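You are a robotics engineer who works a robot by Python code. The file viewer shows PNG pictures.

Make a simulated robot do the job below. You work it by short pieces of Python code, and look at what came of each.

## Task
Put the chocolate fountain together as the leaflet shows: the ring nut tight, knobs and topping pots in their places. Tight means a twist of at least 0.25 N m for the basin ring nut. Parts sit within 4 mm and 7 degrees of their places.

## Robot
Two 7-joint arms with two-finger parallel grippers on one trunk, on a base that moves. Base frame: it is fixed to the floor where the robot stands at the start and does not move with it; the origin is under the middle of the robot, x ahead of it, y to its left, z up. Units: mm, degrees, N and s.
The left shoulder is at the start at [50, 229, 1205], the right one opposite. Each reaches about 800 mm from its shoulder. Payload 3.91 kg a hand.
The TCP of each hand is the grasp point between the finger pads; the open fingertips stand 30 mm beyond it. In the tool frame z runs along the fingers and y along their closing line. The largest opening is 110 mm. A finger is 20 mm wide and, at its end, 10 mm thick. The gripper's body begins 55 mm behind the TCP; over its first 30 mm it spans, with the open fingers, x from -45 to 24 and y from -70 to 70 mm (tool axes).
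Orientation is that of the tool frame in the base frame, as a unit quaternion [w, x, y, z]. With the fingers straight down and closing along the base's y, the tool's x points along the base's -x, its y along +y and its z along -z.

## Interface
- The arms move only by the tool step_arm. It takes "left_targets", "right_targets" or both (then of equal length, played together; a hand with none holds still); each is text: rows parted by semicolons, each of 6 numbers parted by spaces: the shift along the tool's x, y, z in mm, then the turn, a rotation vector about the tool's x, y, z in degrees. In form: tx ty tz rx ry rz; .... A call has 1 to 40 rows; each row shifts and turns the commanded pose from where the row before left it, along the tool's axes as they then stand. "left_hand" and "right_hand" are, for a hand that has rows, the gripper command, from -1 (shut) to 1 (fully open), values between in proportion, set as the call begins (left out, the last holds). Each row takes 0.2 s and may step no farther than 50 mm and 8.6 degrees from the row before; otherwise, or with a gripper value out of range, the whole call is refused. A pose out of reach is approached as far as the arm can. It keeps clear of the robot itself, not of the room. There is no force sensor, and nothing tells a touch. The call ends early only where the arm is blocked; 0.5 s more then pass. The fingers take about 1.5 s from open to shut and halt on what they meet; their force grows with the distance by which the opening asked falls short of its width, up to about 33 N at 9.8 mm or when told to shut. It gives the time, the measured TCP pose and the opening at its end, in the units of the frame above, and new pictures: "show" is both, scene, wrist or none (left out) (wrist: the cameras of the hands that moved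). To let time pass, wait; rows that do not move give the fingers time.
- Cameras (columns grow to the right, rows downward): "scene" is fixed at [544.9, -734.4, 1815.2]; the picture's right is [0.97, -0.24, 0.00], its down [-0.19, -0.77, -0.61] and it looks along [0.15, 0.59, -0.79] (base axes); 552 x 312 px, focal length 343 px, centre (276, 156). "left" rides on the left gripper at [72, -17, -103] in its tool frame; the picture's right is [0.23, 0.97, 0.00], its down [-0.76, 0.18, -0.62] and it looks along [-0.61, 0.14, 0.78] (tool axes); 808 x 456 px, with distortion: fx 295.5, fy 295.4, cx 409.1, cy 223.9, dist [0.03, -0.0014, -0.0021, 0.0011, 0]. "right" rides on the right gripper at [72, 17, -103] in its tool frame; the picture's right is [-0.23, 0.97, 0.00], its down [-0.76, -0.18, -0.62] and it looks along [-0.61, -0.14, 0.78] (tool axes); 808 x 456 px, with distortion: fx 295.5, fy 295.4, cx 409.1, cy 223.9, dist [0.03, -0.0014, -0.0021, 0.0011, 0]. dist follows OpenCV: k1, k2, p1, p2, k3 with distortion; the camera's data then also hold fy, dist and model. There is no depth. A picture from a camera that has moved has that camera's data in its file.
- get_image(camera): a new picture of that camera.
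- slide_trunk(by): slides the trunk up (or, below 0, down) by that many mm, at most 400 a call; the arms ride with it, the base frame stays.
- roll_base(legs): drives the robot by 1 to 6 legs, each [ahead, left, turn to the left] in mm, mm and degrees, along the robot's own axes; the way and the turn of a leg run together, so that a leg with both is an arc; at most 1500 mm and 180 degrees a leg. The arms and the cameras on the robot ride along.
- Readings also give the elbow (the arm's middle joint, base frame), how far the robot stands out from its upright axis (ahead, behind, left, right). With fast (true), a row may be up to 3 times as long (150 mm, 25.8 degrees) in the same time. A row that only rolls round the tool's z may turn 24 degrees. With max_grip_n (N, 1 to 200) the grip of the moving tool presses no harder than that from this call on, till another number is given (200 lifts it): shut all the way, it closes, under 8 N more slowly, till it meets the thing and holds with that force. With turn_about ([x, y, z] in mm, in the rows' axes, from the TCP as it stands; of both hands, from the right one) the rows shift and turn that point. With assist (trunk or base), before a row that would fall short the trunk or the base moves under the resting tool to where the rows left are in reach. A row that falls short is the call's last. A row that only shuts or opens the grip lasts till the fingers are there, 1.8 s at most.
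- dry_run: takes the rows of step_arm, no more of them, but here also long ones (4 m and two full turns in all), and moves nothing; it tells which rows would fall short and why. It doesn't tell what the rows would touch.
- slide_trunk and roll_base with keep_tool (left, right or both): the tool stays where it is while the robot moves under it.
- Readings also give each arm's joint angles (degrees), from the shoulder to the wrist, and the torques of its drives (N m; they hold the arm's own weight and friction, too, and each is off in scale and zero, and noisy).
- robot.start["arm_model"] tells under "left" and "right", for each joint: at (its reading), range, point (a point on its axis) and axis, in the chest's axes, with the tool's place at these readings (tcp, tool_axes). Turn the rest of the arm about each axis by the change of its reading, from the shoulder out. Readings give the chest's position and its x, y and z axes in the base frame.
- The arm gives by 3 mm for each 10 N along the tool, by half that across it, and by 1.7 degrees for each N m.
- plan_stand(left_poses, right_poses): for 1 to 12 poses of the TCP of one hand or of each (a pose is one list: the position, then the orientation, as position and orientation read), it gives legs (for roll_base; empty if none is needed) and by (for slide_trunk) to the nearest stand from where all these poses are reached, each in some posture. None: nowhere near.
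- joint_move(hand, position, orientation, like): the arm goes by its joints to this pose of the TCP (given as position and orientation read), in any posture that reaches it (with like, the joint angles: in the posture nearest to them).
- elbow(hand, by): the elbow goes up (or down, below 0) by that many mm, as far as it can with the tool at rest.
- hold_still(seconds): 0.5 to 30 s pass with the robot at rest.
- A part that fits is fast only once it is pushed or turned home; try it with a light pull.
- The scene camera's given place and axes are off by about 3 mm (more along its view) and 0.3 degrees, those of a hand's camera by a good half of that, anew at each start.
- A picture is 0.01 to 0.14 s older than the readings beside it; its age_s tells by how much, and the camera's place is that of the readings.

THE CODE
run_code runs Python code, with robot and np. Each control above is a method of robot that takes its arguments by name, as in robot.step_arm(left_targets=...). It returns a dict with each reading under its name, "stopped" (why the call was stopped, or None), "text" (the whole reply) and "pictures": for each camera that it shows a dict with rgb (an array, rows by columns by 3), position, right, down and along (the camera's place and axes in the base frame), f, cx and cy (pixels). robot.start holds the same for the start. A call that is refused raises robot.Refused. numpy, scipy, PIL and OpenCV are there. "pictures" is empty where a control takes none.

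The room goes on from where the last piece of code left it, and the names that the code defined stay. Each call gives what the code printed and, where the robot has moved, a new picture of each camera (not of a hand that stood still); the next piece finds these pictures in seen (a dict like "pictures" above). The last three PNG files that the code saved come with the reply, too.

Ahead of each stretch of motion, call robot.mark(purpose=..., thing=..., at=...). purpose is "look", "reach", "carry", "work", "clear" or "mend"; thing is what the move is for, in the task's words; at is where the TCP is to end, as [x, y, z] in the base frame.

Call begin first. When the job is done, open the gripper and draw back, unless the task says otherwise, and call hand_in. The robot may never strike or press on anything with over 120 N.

Request:
begin()

```text
The code runs in /workdir/runs/start0.
time_s: 0.0
left_position: [313.1, 389.9, 1134.9]
left_orientation: [0.0, 0.0, 1.0, 0.0]
left_grip_width: 110.3
left_joint angles: [41.1, 84.8, -13.9, 122.0, 101.8, -115.2, 37.1]
left_joint torques: [6.13, 7.57, 5.61, -1.74, 0.15, -0.02, -0.06]
left_elbow: [88.9, 538.1, 1195.1]
right_position: [351.0, 21.2, 1175.1]
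right_orientation: [0.0, 0.0, 1.0, 0.0]
right_grip_width: 109.9
right_joint angles: [126.6, 12.0, -99.1, 99.7, -54.8, 84.0, -97.1]
right_joint torques: [11.75, 2.35, 6.85, -3.95, -0.04, 0.05, 0.12]
right_elbow: [296.2, -271.9, 1384.8]
trunk travel left (down, up): [-425.0, 78.0]
robot x, y, heading: [-0.4, 1.2, 0.1]
stands out: [397.0, 295.0, 602.0, 326.0]
chest position: [0.5, 0.0, 1204.6]
chest axes: [[1.0, 0.0, 0.0], [0.0, 1.0, 0.0], [0.0, 0.0, 1.0]]
at 0 s; pictures: scene, right, left
```

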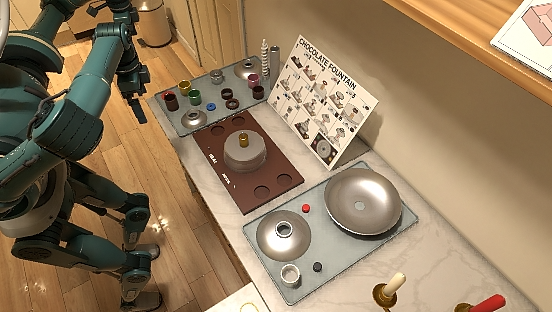

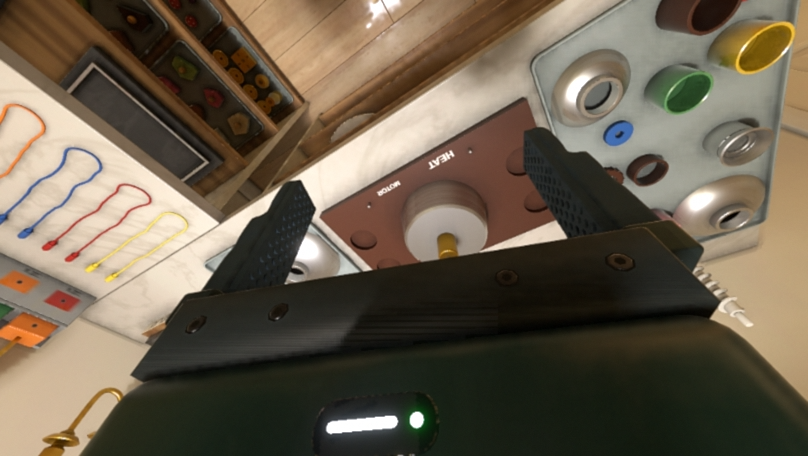

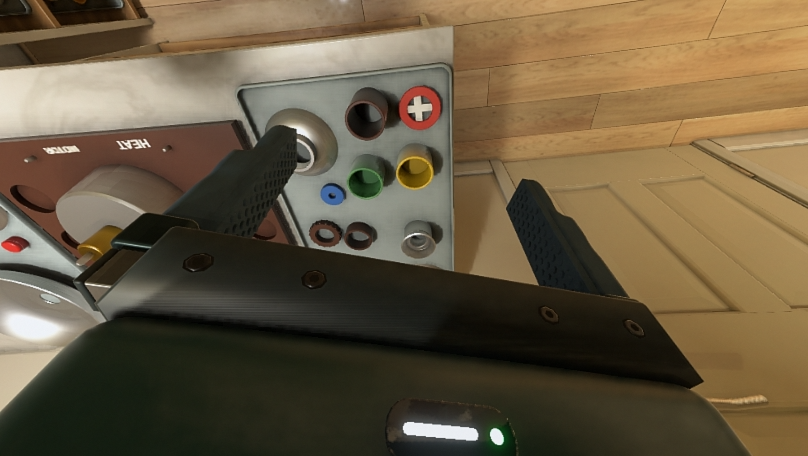

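```python
from PIL import Image
import cv2, os
print(robot.start.keys())
print(robot.start['arm_model'])
P=robot.start['pictures']
for k,v in P.items():
    print(k,{kk:(vv if kk!='rgb' else vv.shape) for kk,vv in v.items()})
def crop(img,box,s,name):
    im=Image.fromarray(img).crop(box)
    im=im.resize((im.width*s,im.height*s),Image.LANCZOS); im.save(name)
crop(P['scene']['rgb'],(255,25,395,180),7,'a.png')
crop(P['scene']['rgb'],(135,25,315,220),6,'b.png')
crop(P['scene']['rgb'],(235,150,425,312),6,'c.png')
print(os.getcwd())
```

```text
dict_keys(['stopped', 'text', 'time_s', 'left_position', 'left_orientation', 'left_grip_width', 'left_joint angles', 'left_joint torques', 'left_elbow', 'right_position', 'right_orientation', 'right_grip_width', 'right_joint angles', 'right_joint torques', 'right_elbow', 'trunk travel left (down, up)', 'robot x, y, heading', 'stands out', 'chest position', 'chest axes', 'pictures', 'arm_model'])
{'left': {'at': [41.14, 84.83, -13.87, 122.01, 101.84, -115.17, 37.12], 'range': [[-66.0, 170.0], [-23.0, 147.0], [-147.0, 147.0], [2.0, 144.0], [-164.0, 164.0], [-115.0, 115.0], [-172.0, 172.0]], 'point': [[50.0, 164.6, 0.0], [50.0, 229.0, 0.0], [55.5, 321.6, -6.3], [86.1, 537.3, -11.9], [165.8, 501.5, 32.7], [313.1, 390.1, 119.4], [313.1, 390.1, 64.4]], 'axis': [[0.0, -1.0, 0.0], [0.7531, 0.0, 0.6579], [-0.0593, -0.9959, 0.0679], [0.4557, -0.0875, -0.8858], [-0.7217, 0.5462, -0.4252], [-0.6035, -0.7974, 0.0], [0.0001, 0.0, 1.0]], 'slides': [False, False, False, False, False, False, False], 'tcp': [313.1, 390.1, -70.6], 'tool_axes': [[-1.0, 0.0001, 0.0001], [0.0001, 1.0, 0.0], [-0.0001, 0.0, -1.0]]}, 'right': {'at': [126.6, 11.97, -99.13, 99.72, -54.75, 84.04, -97.08], 'range': [[-66.0, 170.0], [-23.0, 147.0], [-147.0, 147.0], [2.0, 144.0],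 [-164.0, 164.0], [-115.0, 115.0], [-172.0, 172.0]], 'point': [[50.0, -164.6, 0.0], [50.0, -229.0, 0.0], [123.0, -248.3, 54.2], [298.6, -274.0, 180.7], [326.8, -180.0, 182.2], [351.8, 21.3, 161.1], [351.8, 21.3, 106.1]], 'axis': [[0.0, -1.0, 0.0], [0.5962, 0.0, -0.8028], [0.7854, -0.2074, 0.5833], [-0.5623, 0.1552, 0.8123], [0.1227, 0.987, -0.1037], [-0.9924, 0.1234, 0.0], [0.0, 0.0002, -1.0]], 'slides': [False, False, False, False, False, False, False], 'tcp': [351.8, 21.3, -28.9], 'tool_axes': [[-1.0, 0.0002, 0.0], [0.0002, 1.0, 0.0002], [0.0, 0.0002, -1.0]]}}
scene {'position': array([ 544.9, -734.4, 1815.2]), 'right': array([ 0.9706, -0.2409,  0.    ]), 'down': array([-0.1913, -0.771 , -0.6074]), 'along': array([ 0.1463,  0.5895, -0.7944]), 'f': 343.4, 'cx': 276.0, 'cy': 156.0, 'age_s': 0.092, 'rgb': (312, 552, 3)}
right {'position': array([ 279.9,   38.6, 1279.3]), 'right': array([ 2.269e-01,  9.739e-01, -8.000e-04]), 'down': array([ 0.7615, -0.1769,  0.6235]), 'along': array([ 0.607 , -0.1421, -0.7819]), 'f': 295.5, 'cx': 409.1, 'cy': 223.9, 'fy': 295.4, 'dist': array([ 0.03  , -0.0014, -0.0021,  0.0011,  0.    ]), 'model': 'radial', 'age_s': 0.039, 'rgb': (456, 808, 3)}
left {'position': array([ 239.6,  374. , 1237.5]), 'right': array([-0.227 ,  0.9739,  0.001 ]), 'down': array([0.7616, 0.1769, 0.6234]), 'along': array([ 0.6069,  0.1422, -0.7819]), 'f': 295.5, 'cx': 409.1, 'cy': 223.9, 'fy': 295.4, 'dist': array([ 0.03  , -0.0014, -0.0021,  0.0011,  0.    ]), 'model': 'radial', 'age_s': 0.031, 'rgb': (456, 808, 3)}
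/workdir/runs/start0
at 0 s; pictures: a.png, b.png, c.png
```

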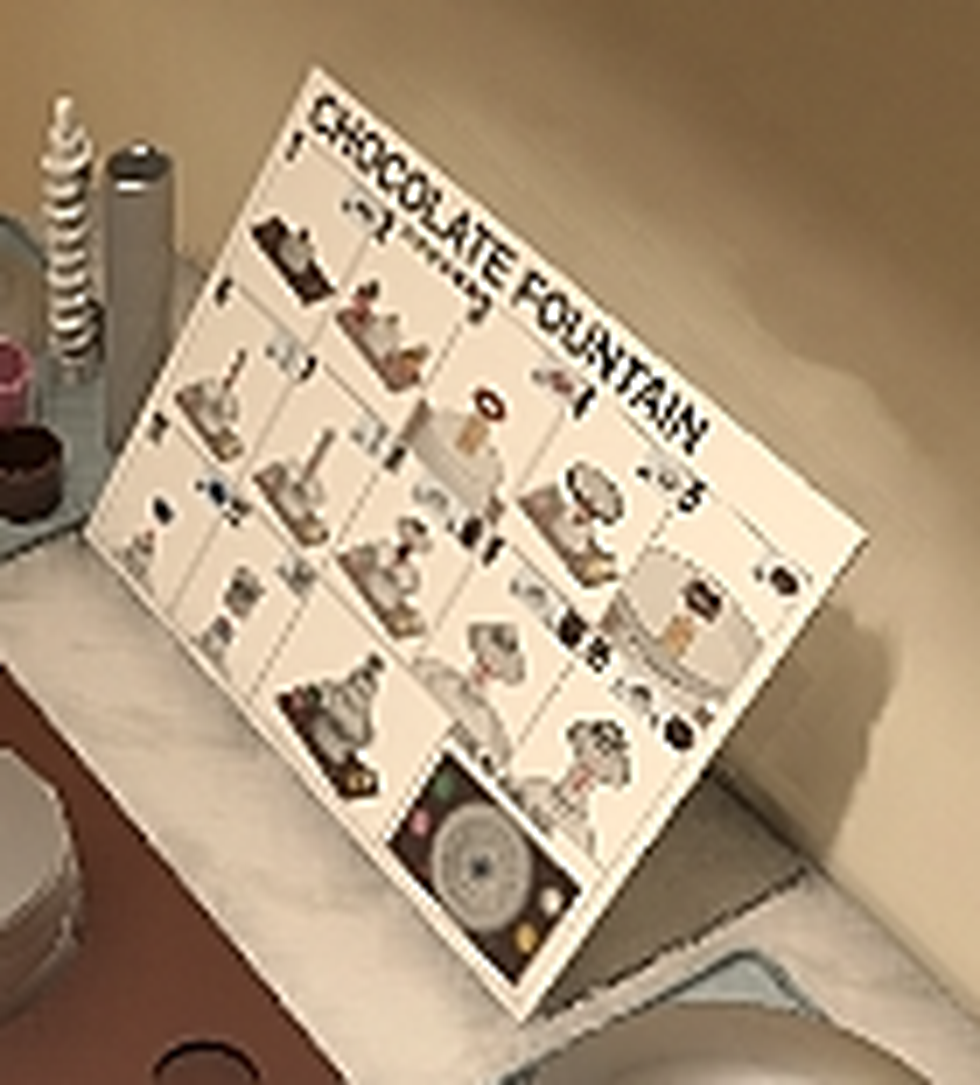

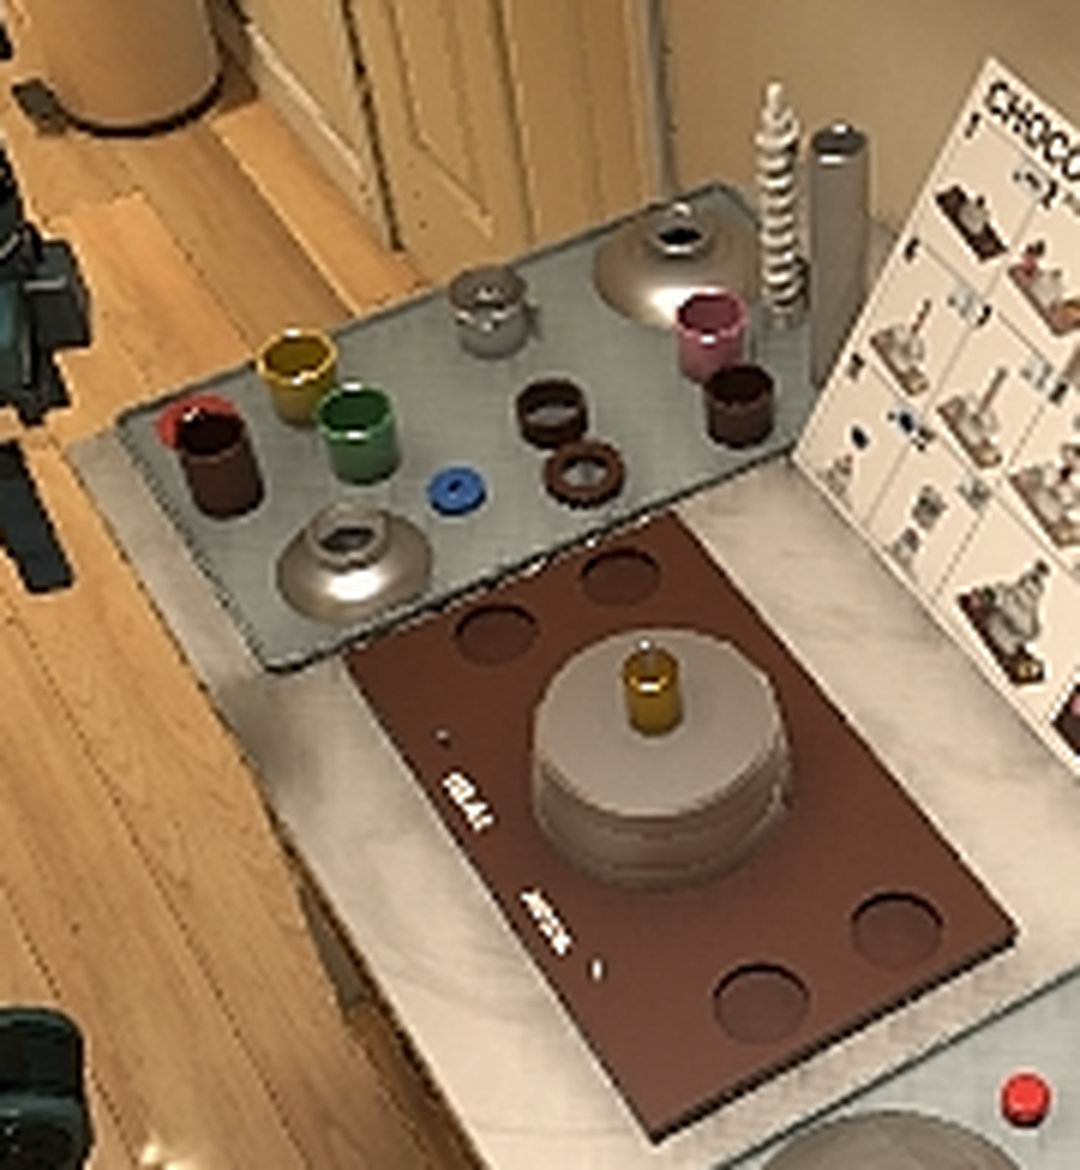

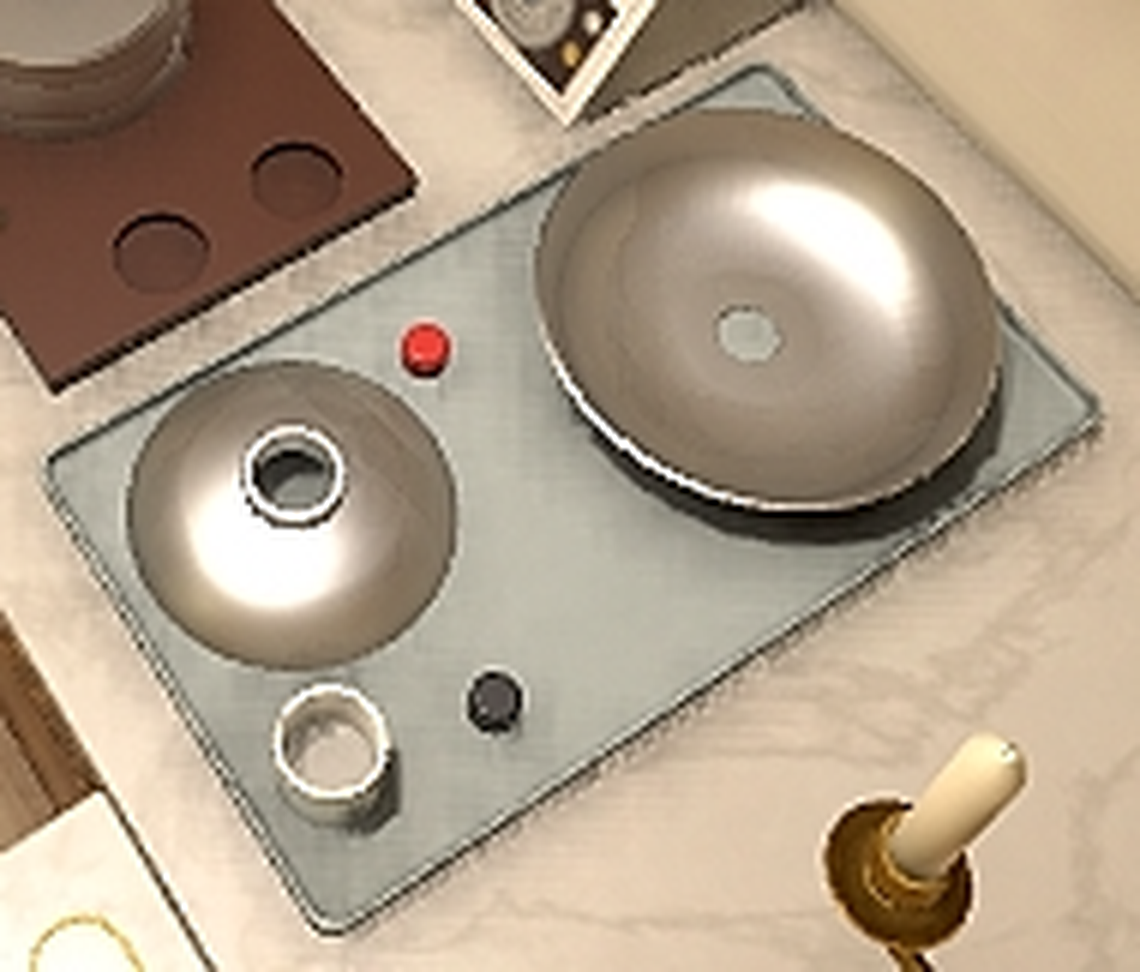

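```python
from scipy.spatial.transform import Rotation as R, Slerp
from scipy.optimize import least_squares
np.set_printoptions(precision=2,suppress=True,linewidth=160)
def Kd(c):
    K=np.array([[c['f'],0,c['cx']],[0,c.get('fy',c['f']),c['cy']],[0,0,1.]])
    d=np.array(c.get('dist',np.zeros(5)),float)
    return K,d
def Rc(c): return np.array([c['right'],c['down'],c['along']],float)
def proj(c,X):
    X=np.atleast_2d(np.array(X,float)); K,d=Kd(c)
    Y=(X-c['position'])@Rc(c).T
    x=Y[:,0]/Y[:,2]; y=Y[:,1]/Y[:,2]; r2=x*x+y*y
    k=1+d[0]*r2+d[1]*r2*r2+d[4]*r2**3
    xd=x*k+2*d[2]*x*y+d[3]*(r2+2*x*x); yd=y*k+d[2]*(r2+2*y*y)+2*d[3]*x*y
    return np.stack([K[0,0]*xd+K[0,2],K[1,1]*yd+K[1,2]],1).squeeze()
def ray(c,uv):
    K,d=Kd(c)
    p=cv2.undistortPointsIter(np.array(uv,float).reshape(-1,1,2),K,d,None,None,(3,50,1e-9)).reshape(-1,2)
    v=np.c_[p,np.ones(len(p))]@Rc(c)
    return (v/np.linalg.norm(v,axis=1)[:,None]).squeeze()
def onz(c,uv,z):
    v=np.atleast_2d(ray(c,uv)); t=(z-c['position'][2])/v[:,2]
    return (c['position']+v*t[:,None]).squeeze()
def tri(obs):
    A=np.zeros((3,3));b=np.zeros(3)
    for c,uv in obs:
        v=ray(c,uv); M=np.eye(3)-np.outer(v,v); A+=M; b+=M@c['position']
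    X=np.linalg.solve(A,b)
    return X,[proj(c,X)-np.array(uv) for c,uv in obs]
S0,L0,R0=P['scene'],P['left'],P['right']
b=lambda x,y:(135+x/6-.5,25+y/6-.5)
print('blue',tri([(S0,b(457,487)),(L0,(333,193)),(R0,(619,132))]))
print('green',tri([(S0,b(357,415)),(L0,(366,183)),(R0,(688,91))]))
print('yellow',tri([(S0,b(297,360)),(L0,(414,172)),(R0,(760,47))]))
print('heat pin',tri([(S0,b(443,735)),(L0,(167,148)),(R0,(470,150))]))
print('motor pin',tri([(S0,b(597,965)),(L0,(28,159)),(R0,(369,205))]))
print('plate corner',tri([(S0,b(343,657)),(L0,(233,121)),(R0,(525,98))]))
print('plate corner2',tri([(S0,b(655,1135)),(R0,(320,215))]))
crop(L0['rgb'],(220,50,470,290),4,'a.png')
crop(R0['rgb'],(500,0,808,340),4,'b.png')
crop(R0['rgb'],(300,80,560,290),4,'c.png')
```

```text
blue (array([528.38, 313.51, 825.25]), [array([-0.44,  0.48]), array([0.5 , 1.94]), array([-0.27, -0.42])])
green (array([472.8 , 364.54, 860.3 ]), [array([-0.34, -0.03]), array([0.58, 0.62]), array([-1.65,  0.57])])
yellow (array([438.69, 428.19, 861.15]), [array([-0.16,  0.17]), array([0.16, 0.51]), array([-0.04,  0.1 ])])
heat pin (array([494.2 ,  85.73, 842.84]), [array([-0.21,  0.19]), array([0.38, 1.88]), array([-0.25, -1.07])])
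motor pin (array([ 556.94, -100.58,  844.76]), [array([-0.24,  0.17]), array([0.8, 1.9]), array([-0.43, -0.92])])
plate corner (array([439.36, 172.76, 830.5 ]), [array([-0.35,  0.6 ]), array([0.02, 2.65]), array([ 0.91, -1.38])])
plate corner2 (array([ 570.06, -203.3 ,  829.07]), [array([ 0.02, -0.02]), array([-0.05, -0.09])])
at 0 s; pictures: a.png, b.png, c.png
```

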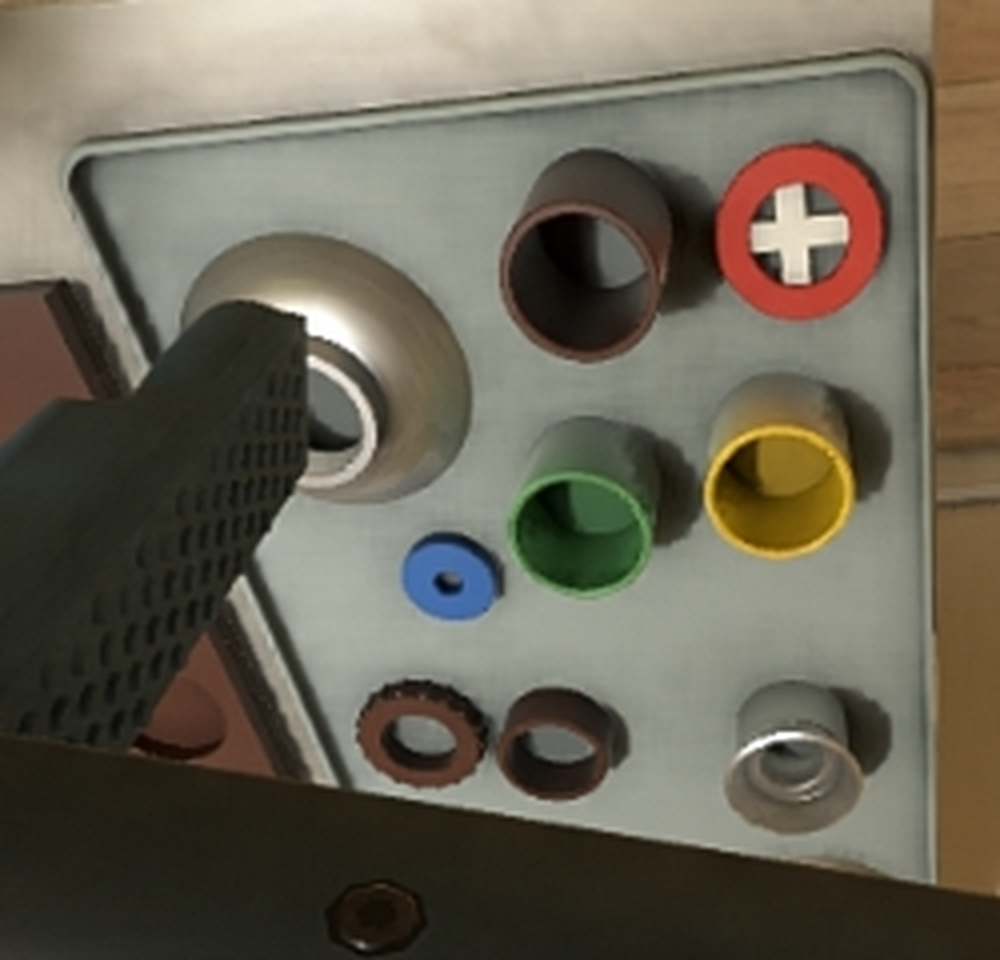

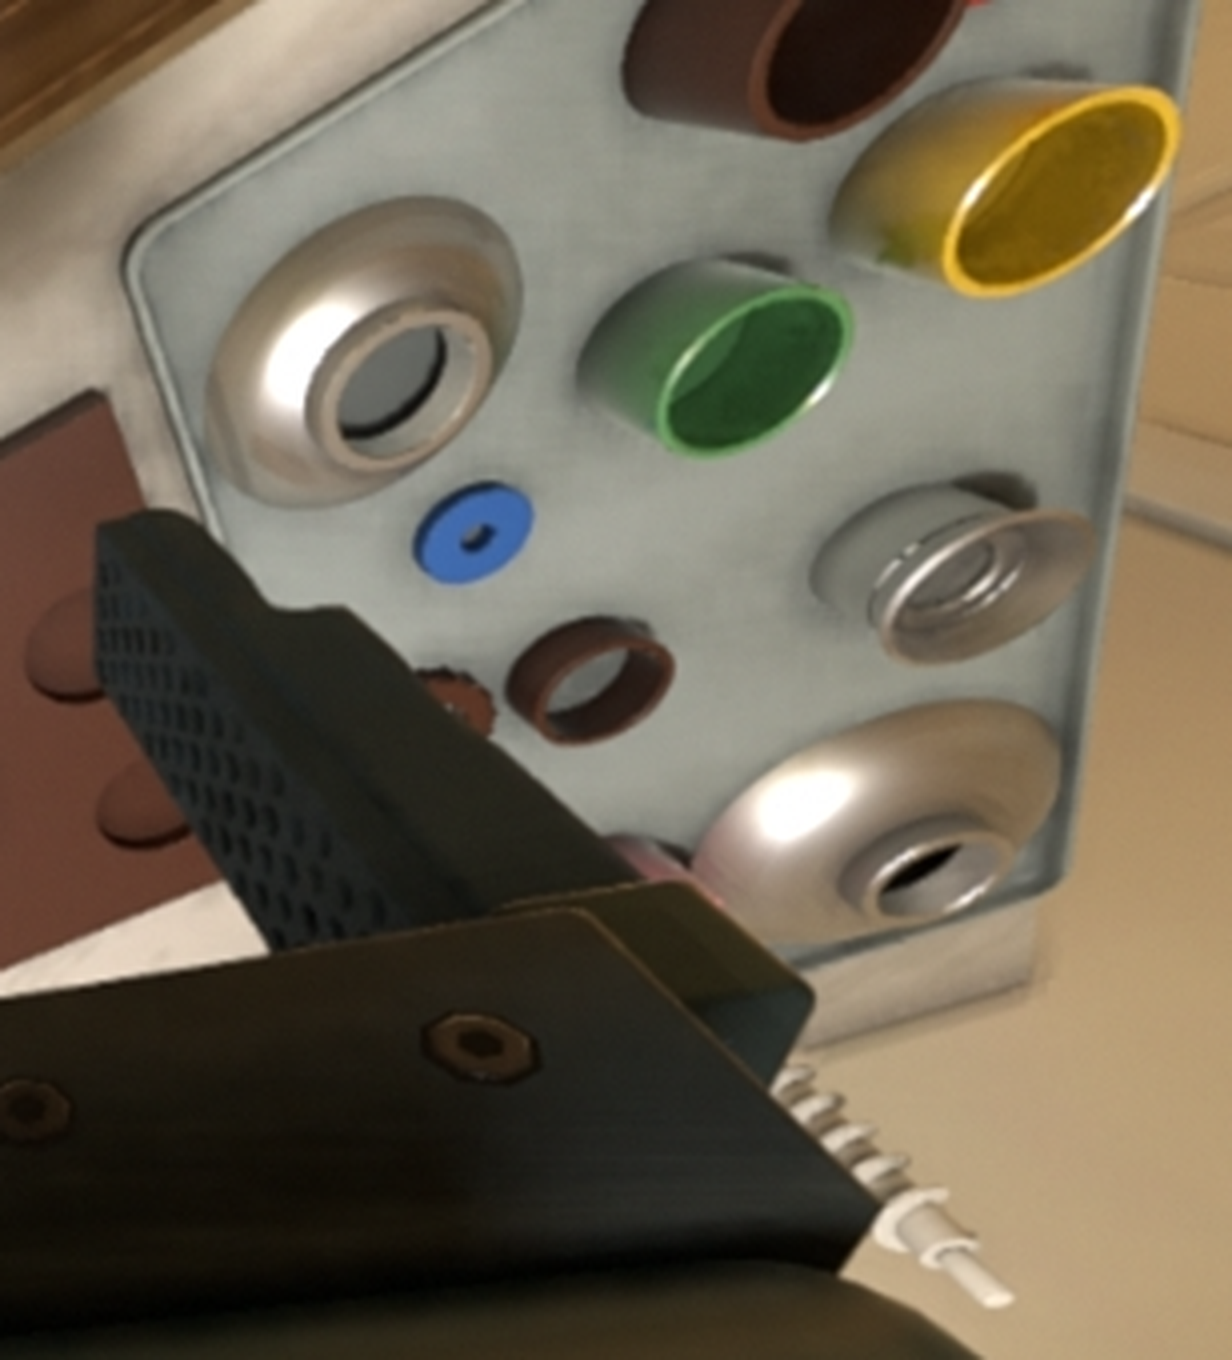

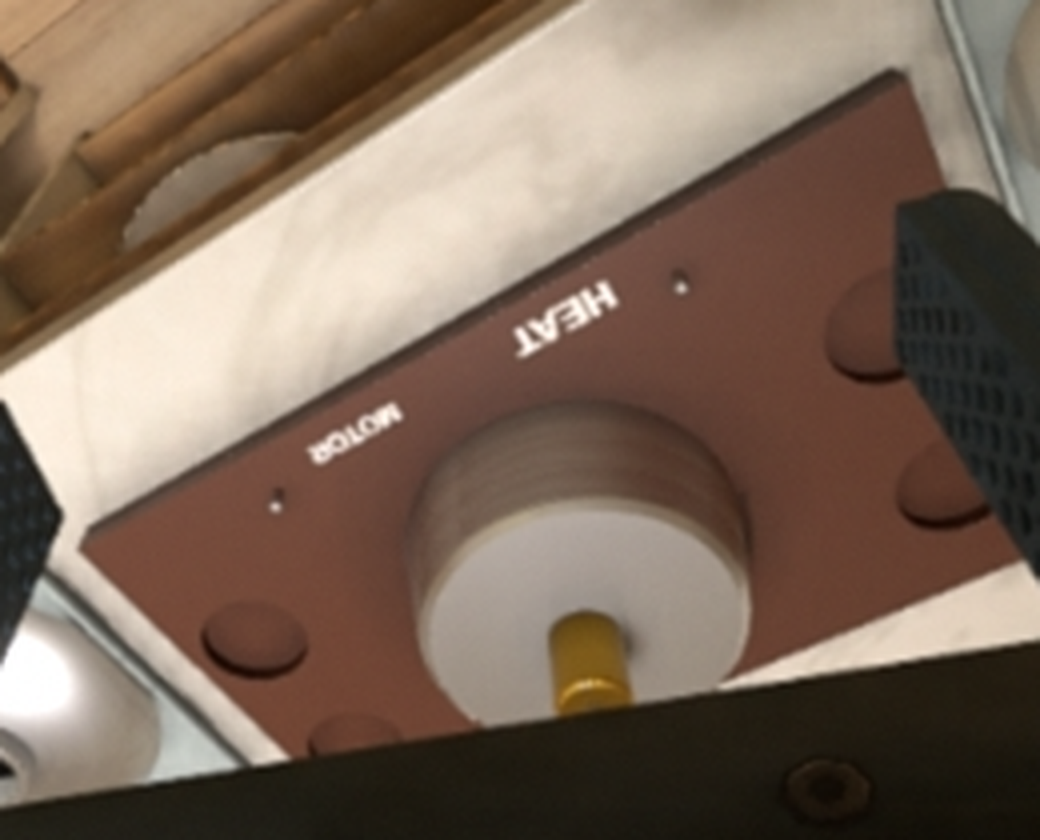

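```python
a=lambda x,y:(255+x/7-.5,25+y/7-.5)
c_=lambda x,y:(235+x/6-.5,150+y/6-.5)
BL=onz(S0,a(82,535),815);BR=onz(S0,a(522,1020),815)
print(BL,BR,np.linalg.norm(BL-BR))
u=(BR-BL)/np.linalg.norm(BR-BL); n=np.cross([0,0,1],u)
def f(p):
    d=n*p[0]+np.array([0,0,p[1]])
    return np.r_[proj(S0,BL+d)-a(315,65),proj(S0,BR+d)-a(868,540)]
r=least_squares(f,[100,200]);print(r.x,r.fun,n)
TL=BL+n*r.x[0]+[0,0,r.x[1]];TR=BR+n*r.x[0]+[0,0,r.x[1]]
print(TL,TR)
for nm,uv,z in [('red knob',c_(426,345),835),('black knob',c_(495,697),835),('white pot',c_(333,742),860),('big tier',c_(293,513),820),('basin',c_(748,334),820),
  ('pink',b(711,313),860),('spacerC',b(740,385),855),('tube base',b(835,375),818),('auger base',b(785,315),820),('mid tier',b(680,270),820),('small tier',b(355,565),820),('nut',b(584,468),830),
  ('post',b(654,715),890),('pl3',b(1018,932),830),('pl4',b(672,505),830),('trayR',c_(45,465),820),('trayR',c_(330,935),820),('trayR',c_(1103,410),820),('trayR',c_(760,63),820),('trayL',b(115,415),820),('trayL',b(268,672),820),('trayL',b(715,183),820),('cnt',b(65,447),815),('cnt',b(480,1170),815)]:
    print(nm,onz(S0,uv,z))
print(robot.start['text'])
```

```text
[759.18 298.83 815.  ] [896.86 -99.34 815.  ] 421.3035494148186
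[153.87 256.93] [ 0.1   0.92 -0.29 -1.02] [ 0.95  0.33 -0.  ]
[ 904.6   349.12 1071.93] [1042.28  -49.05 1071.93]
red knob [ 767.92 -231.01  835.  ]
black knob [ 744.33 -422.49  835.  ]
white pot [ 659.91 -432.46  860.  ]
big tier [ 675.96 -300.81  820.  ]
basin [ 944.59 -259.29  820.  ]
pink [728.16 410.18 860.  ]
spacerC [733.25 336.88 855.  ]
tube base [809.11 372.11 818.  ]
auger base [788.37 442.74 820.  ]
mid tier [723.14 512.27 820.  ]
small tier [455.25 264.51 820.  ]
nut [617.08 308.29 830.  ]
post [618.32  32.01 890.  ]
pl3 [ 795.32 -126.44  830.  ]
pl4 [668.68 258.83 830.  ]
trayR [ 556.42 -243.34  820.  ]
trayR [ 640.11 -504.3   820.  ]
trayR [1111.07 -348.09  820.  ]
trayR [1022.7   -87.75  820.  ]
trayL [305.25 451.54 820.  ]
trayL [392.29 183.93 820.  ]
trayL [770.27 610.2  820.  ]
cnt [269.07 432.45 815.  ]
cnt [ 475.51 -193.8   815.  ]
time_s: 0.0
left_position: [313.1, 389.9, 1134.9]
left_orientation: [0.0, 0.0, 1.0, 0.0]
left_grip_width: 110.3
left_joint angles: [41.1, 84.8, -13.9, 122.0, 101.8, -115.2, 37.1]
left_joint torques: [6.13, 7.57, 5.61, -1.74, 0.15, -0.02, -0.06]
left_elbow: [88.9, 538.1, 1195.1]
right_position: [351.0, 21.2, 1175.1]
right_orientation: [0.0, 0.0, 1.0, 0.0]
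right_grip_width: 109.9
right_joint angles: [126.6, 12.0, -99.1, 99.7, -54.8, 84.0, -97.1]
right_joint torques: [11.75, 2.35, 6.85, -3.95, -0.04, 0.05, 0.12]
right_elbow: [296.2, -271.9, 1384.8]
trunk travel left (down, up): [-425.0, 78.0]
robot x, y, heading: [-0.4, 1.2, 0.1]
stands out: [397.0, 295.0, 602.0, 326.0]
chest position: [0.5, 0.0, 1204.6]
chest axes: [[1.0, 0.0, 0.0], [0.0, 1.0, 0.0], [0.0, 0.0, 1.0]]
at 0 s; pictures: none, as the robot has not moved
```

```python
th=np.radians(19.1); N=np.array([np.cos(th),np.sin(th),0]); Lf=np.array([-np.sin(th),np.cos(th),0]); Z=np.array([0,0,1.])
C=np.array([N,Lf,Z])
def W(n,l,z): return n*N+l*Lf+z*Z
def toC(X): return np.array(X)@C.T
for nm,uv,z in [('toe',(162,300),20),('toe',(159,252),20),('side corner',c_(100,793),815),('side',c_(215,970),815),('side',c_(0,850),815),('knee',(150,260),500),('knee',(147,207),500)]:
    X=onz(S0,uv,z);print(nm,X,toC(X))
for uv in [(220,222),(0,55),(100,297),(0,262)]:
    X=onz(R0,uv,815);print(uv,X,toC(X))
print(tri([(S0,c_(100,793)),(R0,(222,221))]))
crop(S0['rgb'],(0,0,280,312),4,'a.png')
crop(R0['rgb'],(0,0,404,300),3,'b.png')
```

```text
toe [ 106.61 -142.05   20.  ] [  54.26 -169.12   20.  ]
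toe [102.02 114.67  20.  ] [133.92  74.98  20.  ]
side corner [ 550.91 -414.89  815.  ] [ 384.82 -572.31  815.  ]
side [ 585.93 -505.05  815.  ] [ 388.41 -668.97  815.  ]
side [ 500.1  -429.41  815.  ] [ 332.05 -569.41  815.  ]
knee [ 184.94 -137.01  500.  ] [ 129.93 -189.98  500.  ]
knee [178.08 106.35 500.  ] [203.08  42.22 500.  ]
(220, 222) [ 551.43 -410.02  815.  ] [ 386.91 -567.88  815.  ]
(0, 55) [ 237.74 -513.59  815.  ] [  56.6  -563.11  815.  ]
(100, 297) [ 693.52 -829.57  815.  ] [  383.89 -1010.83   815.  ]
(0, 262) [ 546.4  -924.91  815.  ] [  213.67 -1052.78   815.  ]
(array([ 552.49, -411.87,  807.97]), [array([ 0.47, -0.39]), array([-0.73, -0.64])])
at 0 s; pictures: a.png, b.png
```

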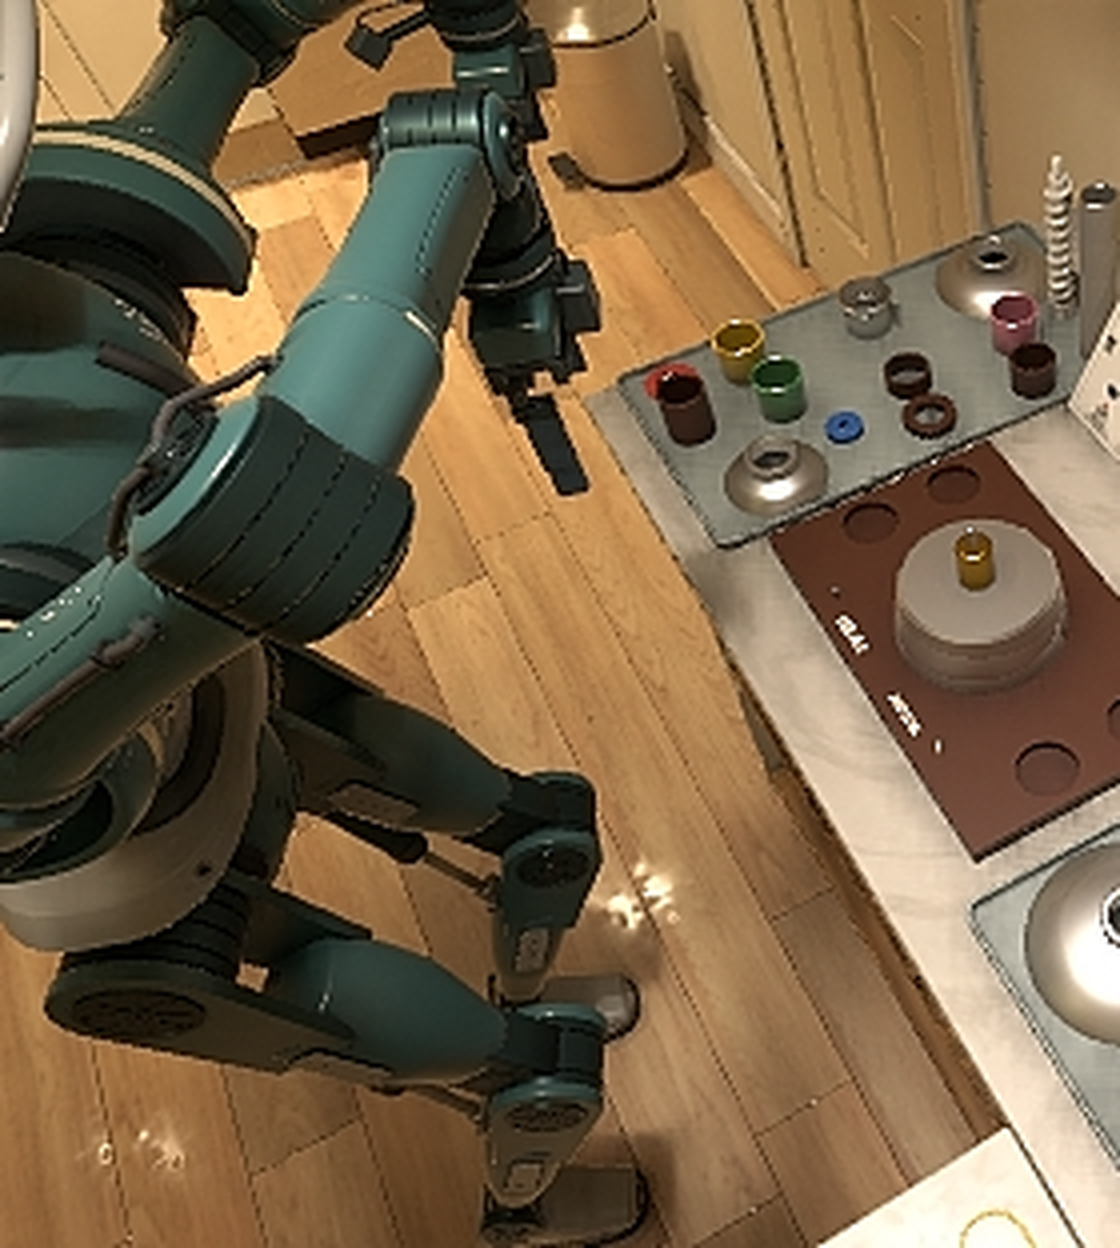

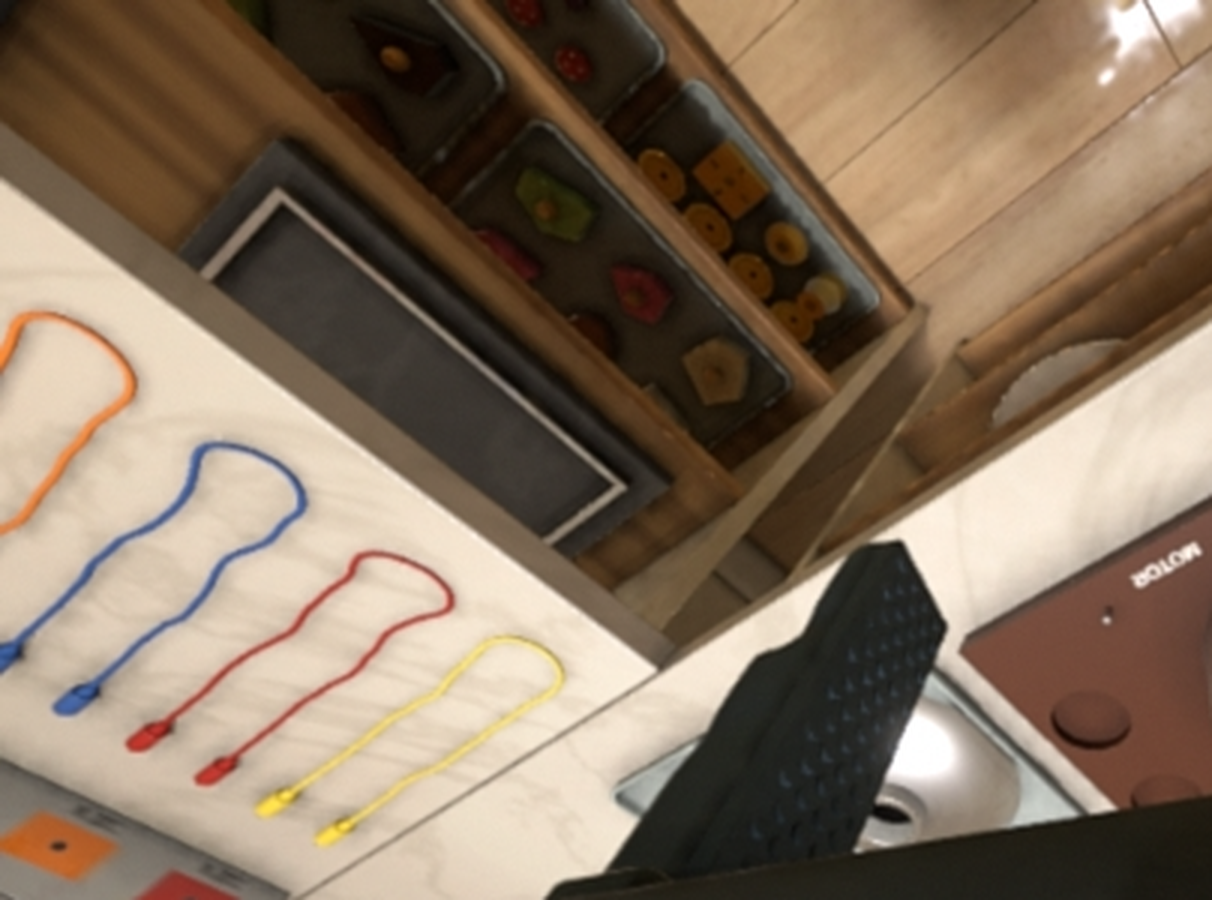

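```python
def q2R(q): return R.from_quat([q[1],q[2],q[3],q[0]])
def R2q(r):
    q=r.as_quat(); return [float(q[3]),float(q[0]),float(q[1]),float(q[2])]
ST=dict(robot.start)
def upd(r):
    for k,v in r.items():
        if k not in('pictures',): ST[k]=v
    return r
def pose(h): return np.array(ST[h+'_position'],float),q2R(ST[h+'_orientation'])
def ori(yaw=0,pitch=0,roll=0):
    # counter frame; yaw about z (left +), pitch: fingers tilt from straight down towards ahead, roll about tool z
    return R.from_euler('z',19.1+yaw,degrees=True)*R.from_euler('y',-pitch,degrees=True)*R.from_quat([0,1,0,0])*R.from_euler('z',roll,degrees=True)
def leg(dx,dy,turn):
    t=np.radians(turn)
    if abs(t)<1e-6: return [dx,dy,0]
    A=np.array([[np.sin(t)/t,-(1-np.cos(t))/t],[(1-np.cos(t))/t,np.sin(t)/t]])
    v=np.linalg.solve(A,[dx,dy]); return [float(v[0]),float(v[1]),turn]
tg=W(160,-160,0)
lg=leg(tg[0],tg[1]-1,19.0);print(lg)
robot.mark(purpose='reach',thing='chocolate fountain',at=[float(v) for v in tg+W(351,21,1175)])
r=upd(robot.roll_base(legs=[lg]));print(r['text'])
print(toC(list(ST['robot x, y, heading'][:2])+[0]))
```

```text
[185.12438394988862, -132.6697034499106, 19.0]
time_s: 6.3
left_position: [364.3, 374.0, 1134.1]
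left_orientation: [0.0, -0.14, 0.99, 0.0]
left_grip_width: 110.3
left_joint angles: [41.1, 84.8, -13.9, 122.0, 101.8, -115.2, 37.1]
left_joint torques: [6.17, 7.61, 5.66, -1.74, 0.17, -0.03, -0.07]
left_elbow: [107.0, 452.8, 1192.6]
right_position: [504.1, 29.0, 1176.5]
right_orientation: [0.0, -0.141, 0.99, 0.0]
right_grip_width: 109.9
right_joint angles: [126.6, 12.0, -99.1, 99.7, -54.8, 84.0, -97.1]
right_joint torques: [11.7, 2.33, 6.66, -3.79, -0.03, 0.06, 0.14]
right_elbow: [536.1, -269.5, 1388.1]
trunk travel left (down, up): [-425.0, 78.0]
robot x, y, heading: [173.8, -90.7, 16.3]
stands out: [397.0, 295.0, 602.0, 326.0]
chest position: [172.4, -89.3, 1205.0]
chest axes: [[0.9604, 0.2787, 0.0], [-0.2787, 0.9604, 0.0], [0.0, 0.0, 1.0]]
stopped in leg 1: the robot was blocked (the scanner: something stands in the base's way); the commanded pose is now the measured one
[ 134.55 -142.58    0.  ]
at 6 s; pictures: scene, right, left
```

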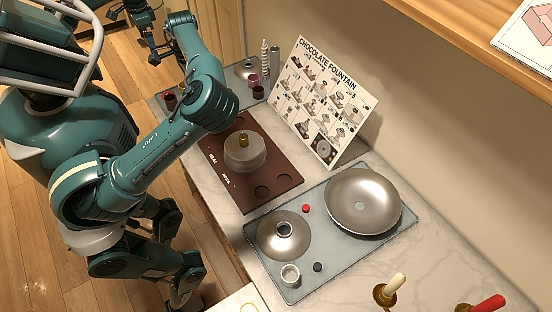

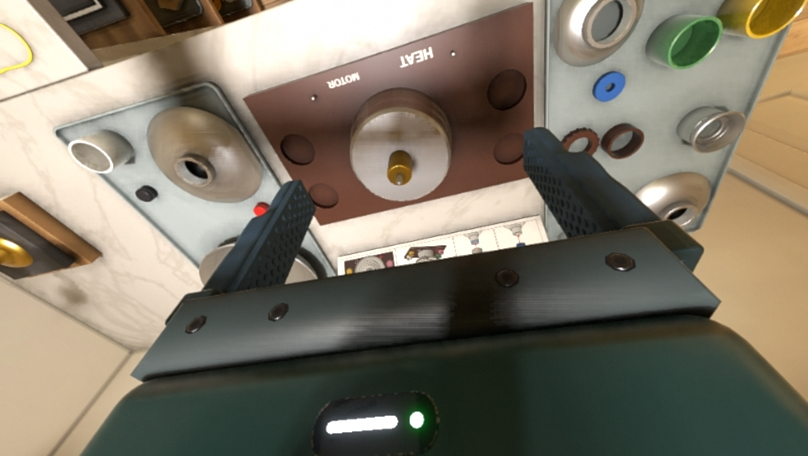

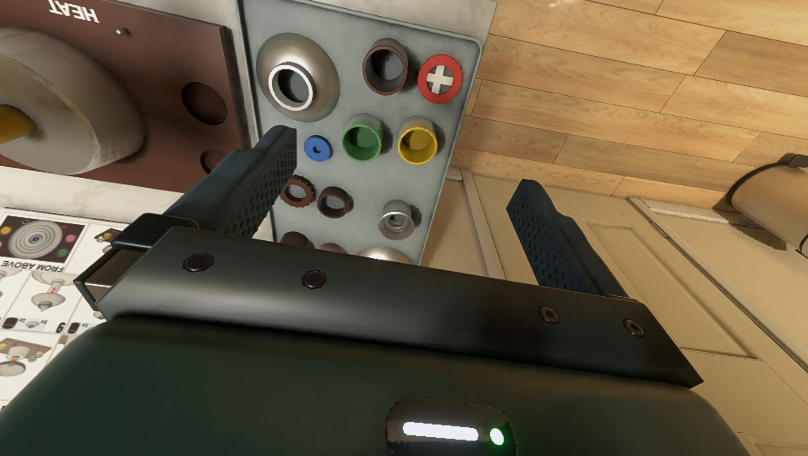

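```python
S1,L1,R1=seen['scene'],seen['left'],seen['right']
CMD={h:pose(h) for h in('left','right')}
CAMOFF={}
for h,c in(('left',L0),('right',R0)):
    p=np.array(robot.start[h+'_position']);q=q2R(robot.start[h+'_orientation'])
    CAMOFF[h]=(q.inv().apply(c['position']-p),q.inv().apply(Rc(c)))
print(CAMOFF)
def camat(h,p,q):
    c=dict(L0 if h=='left' else R0);c['position']=p+q.apply(CAMOFF[h][0]);A=q.apply(CAMOFF[h][1]);c['right'],c['down'],c['along']=A;return c
def path(p0,q0,wps,v=40,w=7.5,blend=35,ease=True,n=None):
    # flowing path through waypoints (corners rounded) -> list of poses
    ps=[np.array(p0,float)]+[np.array(x[0],float) for x in wps]; qs=[q0]
    for x in wps: qs.append(x[1] if x[1] is not None else qs[-1])
    dense=[];dq=[]
    M=60
    for i in range(len(ps)-1):
        sl=Slerp([0,1],R.concatenate([qs[i],qs[i+1]]))
        for t in np.linspace(0,1,M,endpoint=False):
            dense.append(ps[i]*(1-t)+ps[i+1]*t);dq.append(sl(t))
    dense.append(ps[-1]);dq.append(qs[-1]);dense=np.array(dense)
    for i in range(1,len(ps)-1):
        l0=np.linalg.norm(ps[i]-ps[i-1]);l1=np.linalg.norm(ps[i+1]-ps[i])
        if min(l0,l1)<1: continue
        bl=min(blend,l0*.45,l1*.45);k0=int(M*bl/l0);k1=int(M*bl/l1)
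        if k0<1 or k1<1: continue
        A=dense[i*M-k0].copy();B=dense[i*M+k1].copy()
        for j in range(-k0,k1+1):
            t=.5*(j+k0)/k0 if j<0 else .5+.5*j/k1
            dense[i*M+j]=(1-t)**2*A+2*t*(1-t)*ps[i]+t*t*B
    dq=R.concatenate(dq)
    dp=np.linalg.norm(np.diff(dense,axis=0),axis=1);rv=(dq[:-1].inv()*dq[1:]).as_rotvec(degrees=True)
    cost=np.maximum(dp/v,np.linalg.norm(rv,axis=1)/w)+1e-9;s=np.r_[0,np.cumsum(cost)]
    T=s[-1]
    if n is None: n=max(1,int(np.ceil(T+(1 if ease and T>1 else 0))))
    wt=np.ones(n)
    if ease and n>2: wt[0]=wt[-1]=.5
    ss=np.cumsum(wt)/wt.sum()*T;ss=np.minimum(ss,T)
    sl=Slerp(s,dq)
    return [(np.array([np.interp(x,s,dense[:,k]) for k in range(3)]),sl(x)) for x in ss]
def rows(p0,q0,poses):
    out=[]
    for p,q in poses:
        t=q0.inv().apply(p-p0);rv=(q0.inv()*q).as_rotvec(degrees=True)
        out.append(' '.join('%.3f'%x for x in np.r_[t,rv]));p0,q0=p,q
    return '; '.join(out)
def brief(r,hs=('left','right')):
    for h in hs:
        p,q=pose(h);cp,cq=CMD[h]
        print(h,'C',toC(p),'err',toC(p-cp),'rot',toC((q*cq.inv()).as_rotvec(degrees=True)),'grip',ST[h+'_grip_width'],'J',ST[h+'_joint angles'])
    print('t',ST['time_s'],'chest',toC(ST['chest position']),'stopped',r.get('stopped'))
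def dry(h,wps,**k):
    ps=path(*CMD[h],wps,**k)
    r=robot.dry_run(**{h+'_targets':rows(*CMD[h],ps)});print(len(ps),r['text'])
def play(d,grip={},show='none',quiet=False,**kw):
    a={}
    n=max(len(x) for x in d.values())
    for h,ps in d.items():
        ps=list(ps)+[ps[-1]]*(n-len(ps)); a[h+'_targets']=rows(*CMD[h],ps)
        if h in grip and grip[h] is not None: a[h+'_hand']=float(grip[h])
    if show!='none': a['show']=show
    r=upd(robot.step_arm(**a,**kw))
    for h,ps in d.items(): CMD[h]=ps[-1]
    if r['stopped']:
        print(r['text'])
        for h in d: CMD[h]=pose(h)
    if not quiet: brief(r,d.keys())
    return r
def go(h,wps,grip=None,show='none',quiet=False,kw={},**k):
    return play({h:path(*CMD[h],wps,**k)},{h:grip},show,quiet,**kw)
def gw(mm): return mm/55-1
def mark(purpose,thing,at): robot.mark(purpose=purpose,thing=thing,at=[round(float(x),1) for x in at])
corn=[TL,TR,BR,BL]
for pp,o in [((720,-176,1060),ori(0,52)),((740,-176,1050),ori(0,48)),((740,-176,1050),ori(0,48,-10)),((740,-176,1050),ori(0,48,10))]:
    c=camat('right',W(*pp),o);print(pp,proj(c,corn).round().tolist(),toC(c['position']))
dry('right',[(W(740,-176,1050),ori(0,48))])
```

```text
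{'left': (array([  73.5,  -15.9, -102.6]), array([[ 0.23,  0.97, -0.  ],
       [-0.76,  0.18, -0.62],
       [-0.61,  0.14,  0.78]])), 'right': (array([  71.1,   17.4, -104.2]), array([[-0.23,  0.97,  0.  ],
       [-0.76, -0.18, -0.62],
       [-0.61, -0.14,  0.78]]))}
(720, -176, 1060) [[620.0, 190.0], [284.0, 250.0], [119.0, -39.0], [700.0, -259.0]] [ 594.12 -158.6  1068.12]
(740, -176, 1050) [[636.0, 212.0], [278.0, 272.0], [118.0, -23.0], [709.0, -241.0]] [ 614.99 -158.6  1066.89]
(740, -176, 1050) [[597.0, 240.0], [242.0, 254.0], [105.0, -97.0], [716.0, -150.0]] [ 613.69 -171.21 1065.44]
(740, -176, 1050) [[676.0, 175.0], [313.0, 285.0], [138.0, 39.0], [684.0, -338.0]] [ 617.73 -146.52 1069.93]
9 every row is in reach
at 6 s; pictures: scene
```

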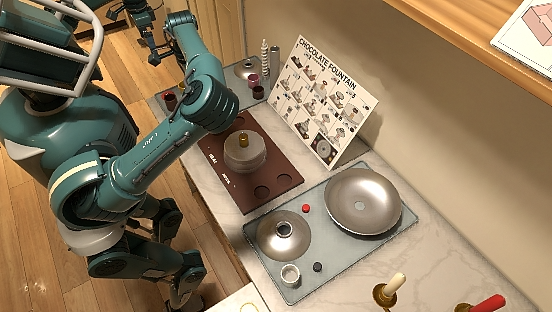

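```python
print(toC(corn))
for pp,o in [((720,-176,1060),ori(0,35)),((740,-176,1030),ori(0,35)),((740,-190,1030),ori(0,35,10)),((720,-190,1010),ori(0,40,10)),((700,-190,1060),ori(0,30,10)),((740,-190,1080),ori(0,28,10))]:
    c=camat('right',W(*pp),o);print(pp,proj(c,corn).round().tolist(),toC(c['position']))
crop(np.rot90(L1['rgb'],2).copy(),(680,50,808,260),6,'a.png')
crop(np.rot90(R1['rgb'],2).copy(),(240,170,560,460),4,'b.png')
```

```text
[[ 969.04   33.9  1071.93]
 [ 968.85 -387.41 1071.93]
 [ 814.98 -387.34  815.  ]
 [ 815.17   33.97  815.  ]]
(720, -176, 1060) [[639.0, 253.0], [288.0, 306.0], [200.0, 55.0], [636.0, -78.0]] [ 601.99 -158.6  1104.57]
(740, -176, 1030) [[662.0, 279.0], [279.0, 331.0], [180.0, 63.0], [665.0, -84.0]] [ 621.99 -158.6  1074.57]
(740, -190, 1030) [[737.0, 241.0], [330.0, 339.0], [210.0, 99.0], [685.0, -168.0]] [ 625.35 -160.52 1076.93]
(720, -190, 1010) [[718.0, 243.0], [340.0, 335.0], [213.0, 111.0], [692.0, -151.0]] [ 601.7  -160.52 1046.76]
(700, -190, 1060) [[706.0, 241.0], [345.0, 330.0], [256.0, 118.0], [635.0, -76.0]] [ 589.88 -160.52 1116.74]
(740, -190, 1080) [[723.0, 218.0], [327.0, 321.0], [235.0, 90.0], [638.0, -135.0]] [ 631.93 -160.52 1140.55]
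at 6 s; pictures: a.png, b.png
```

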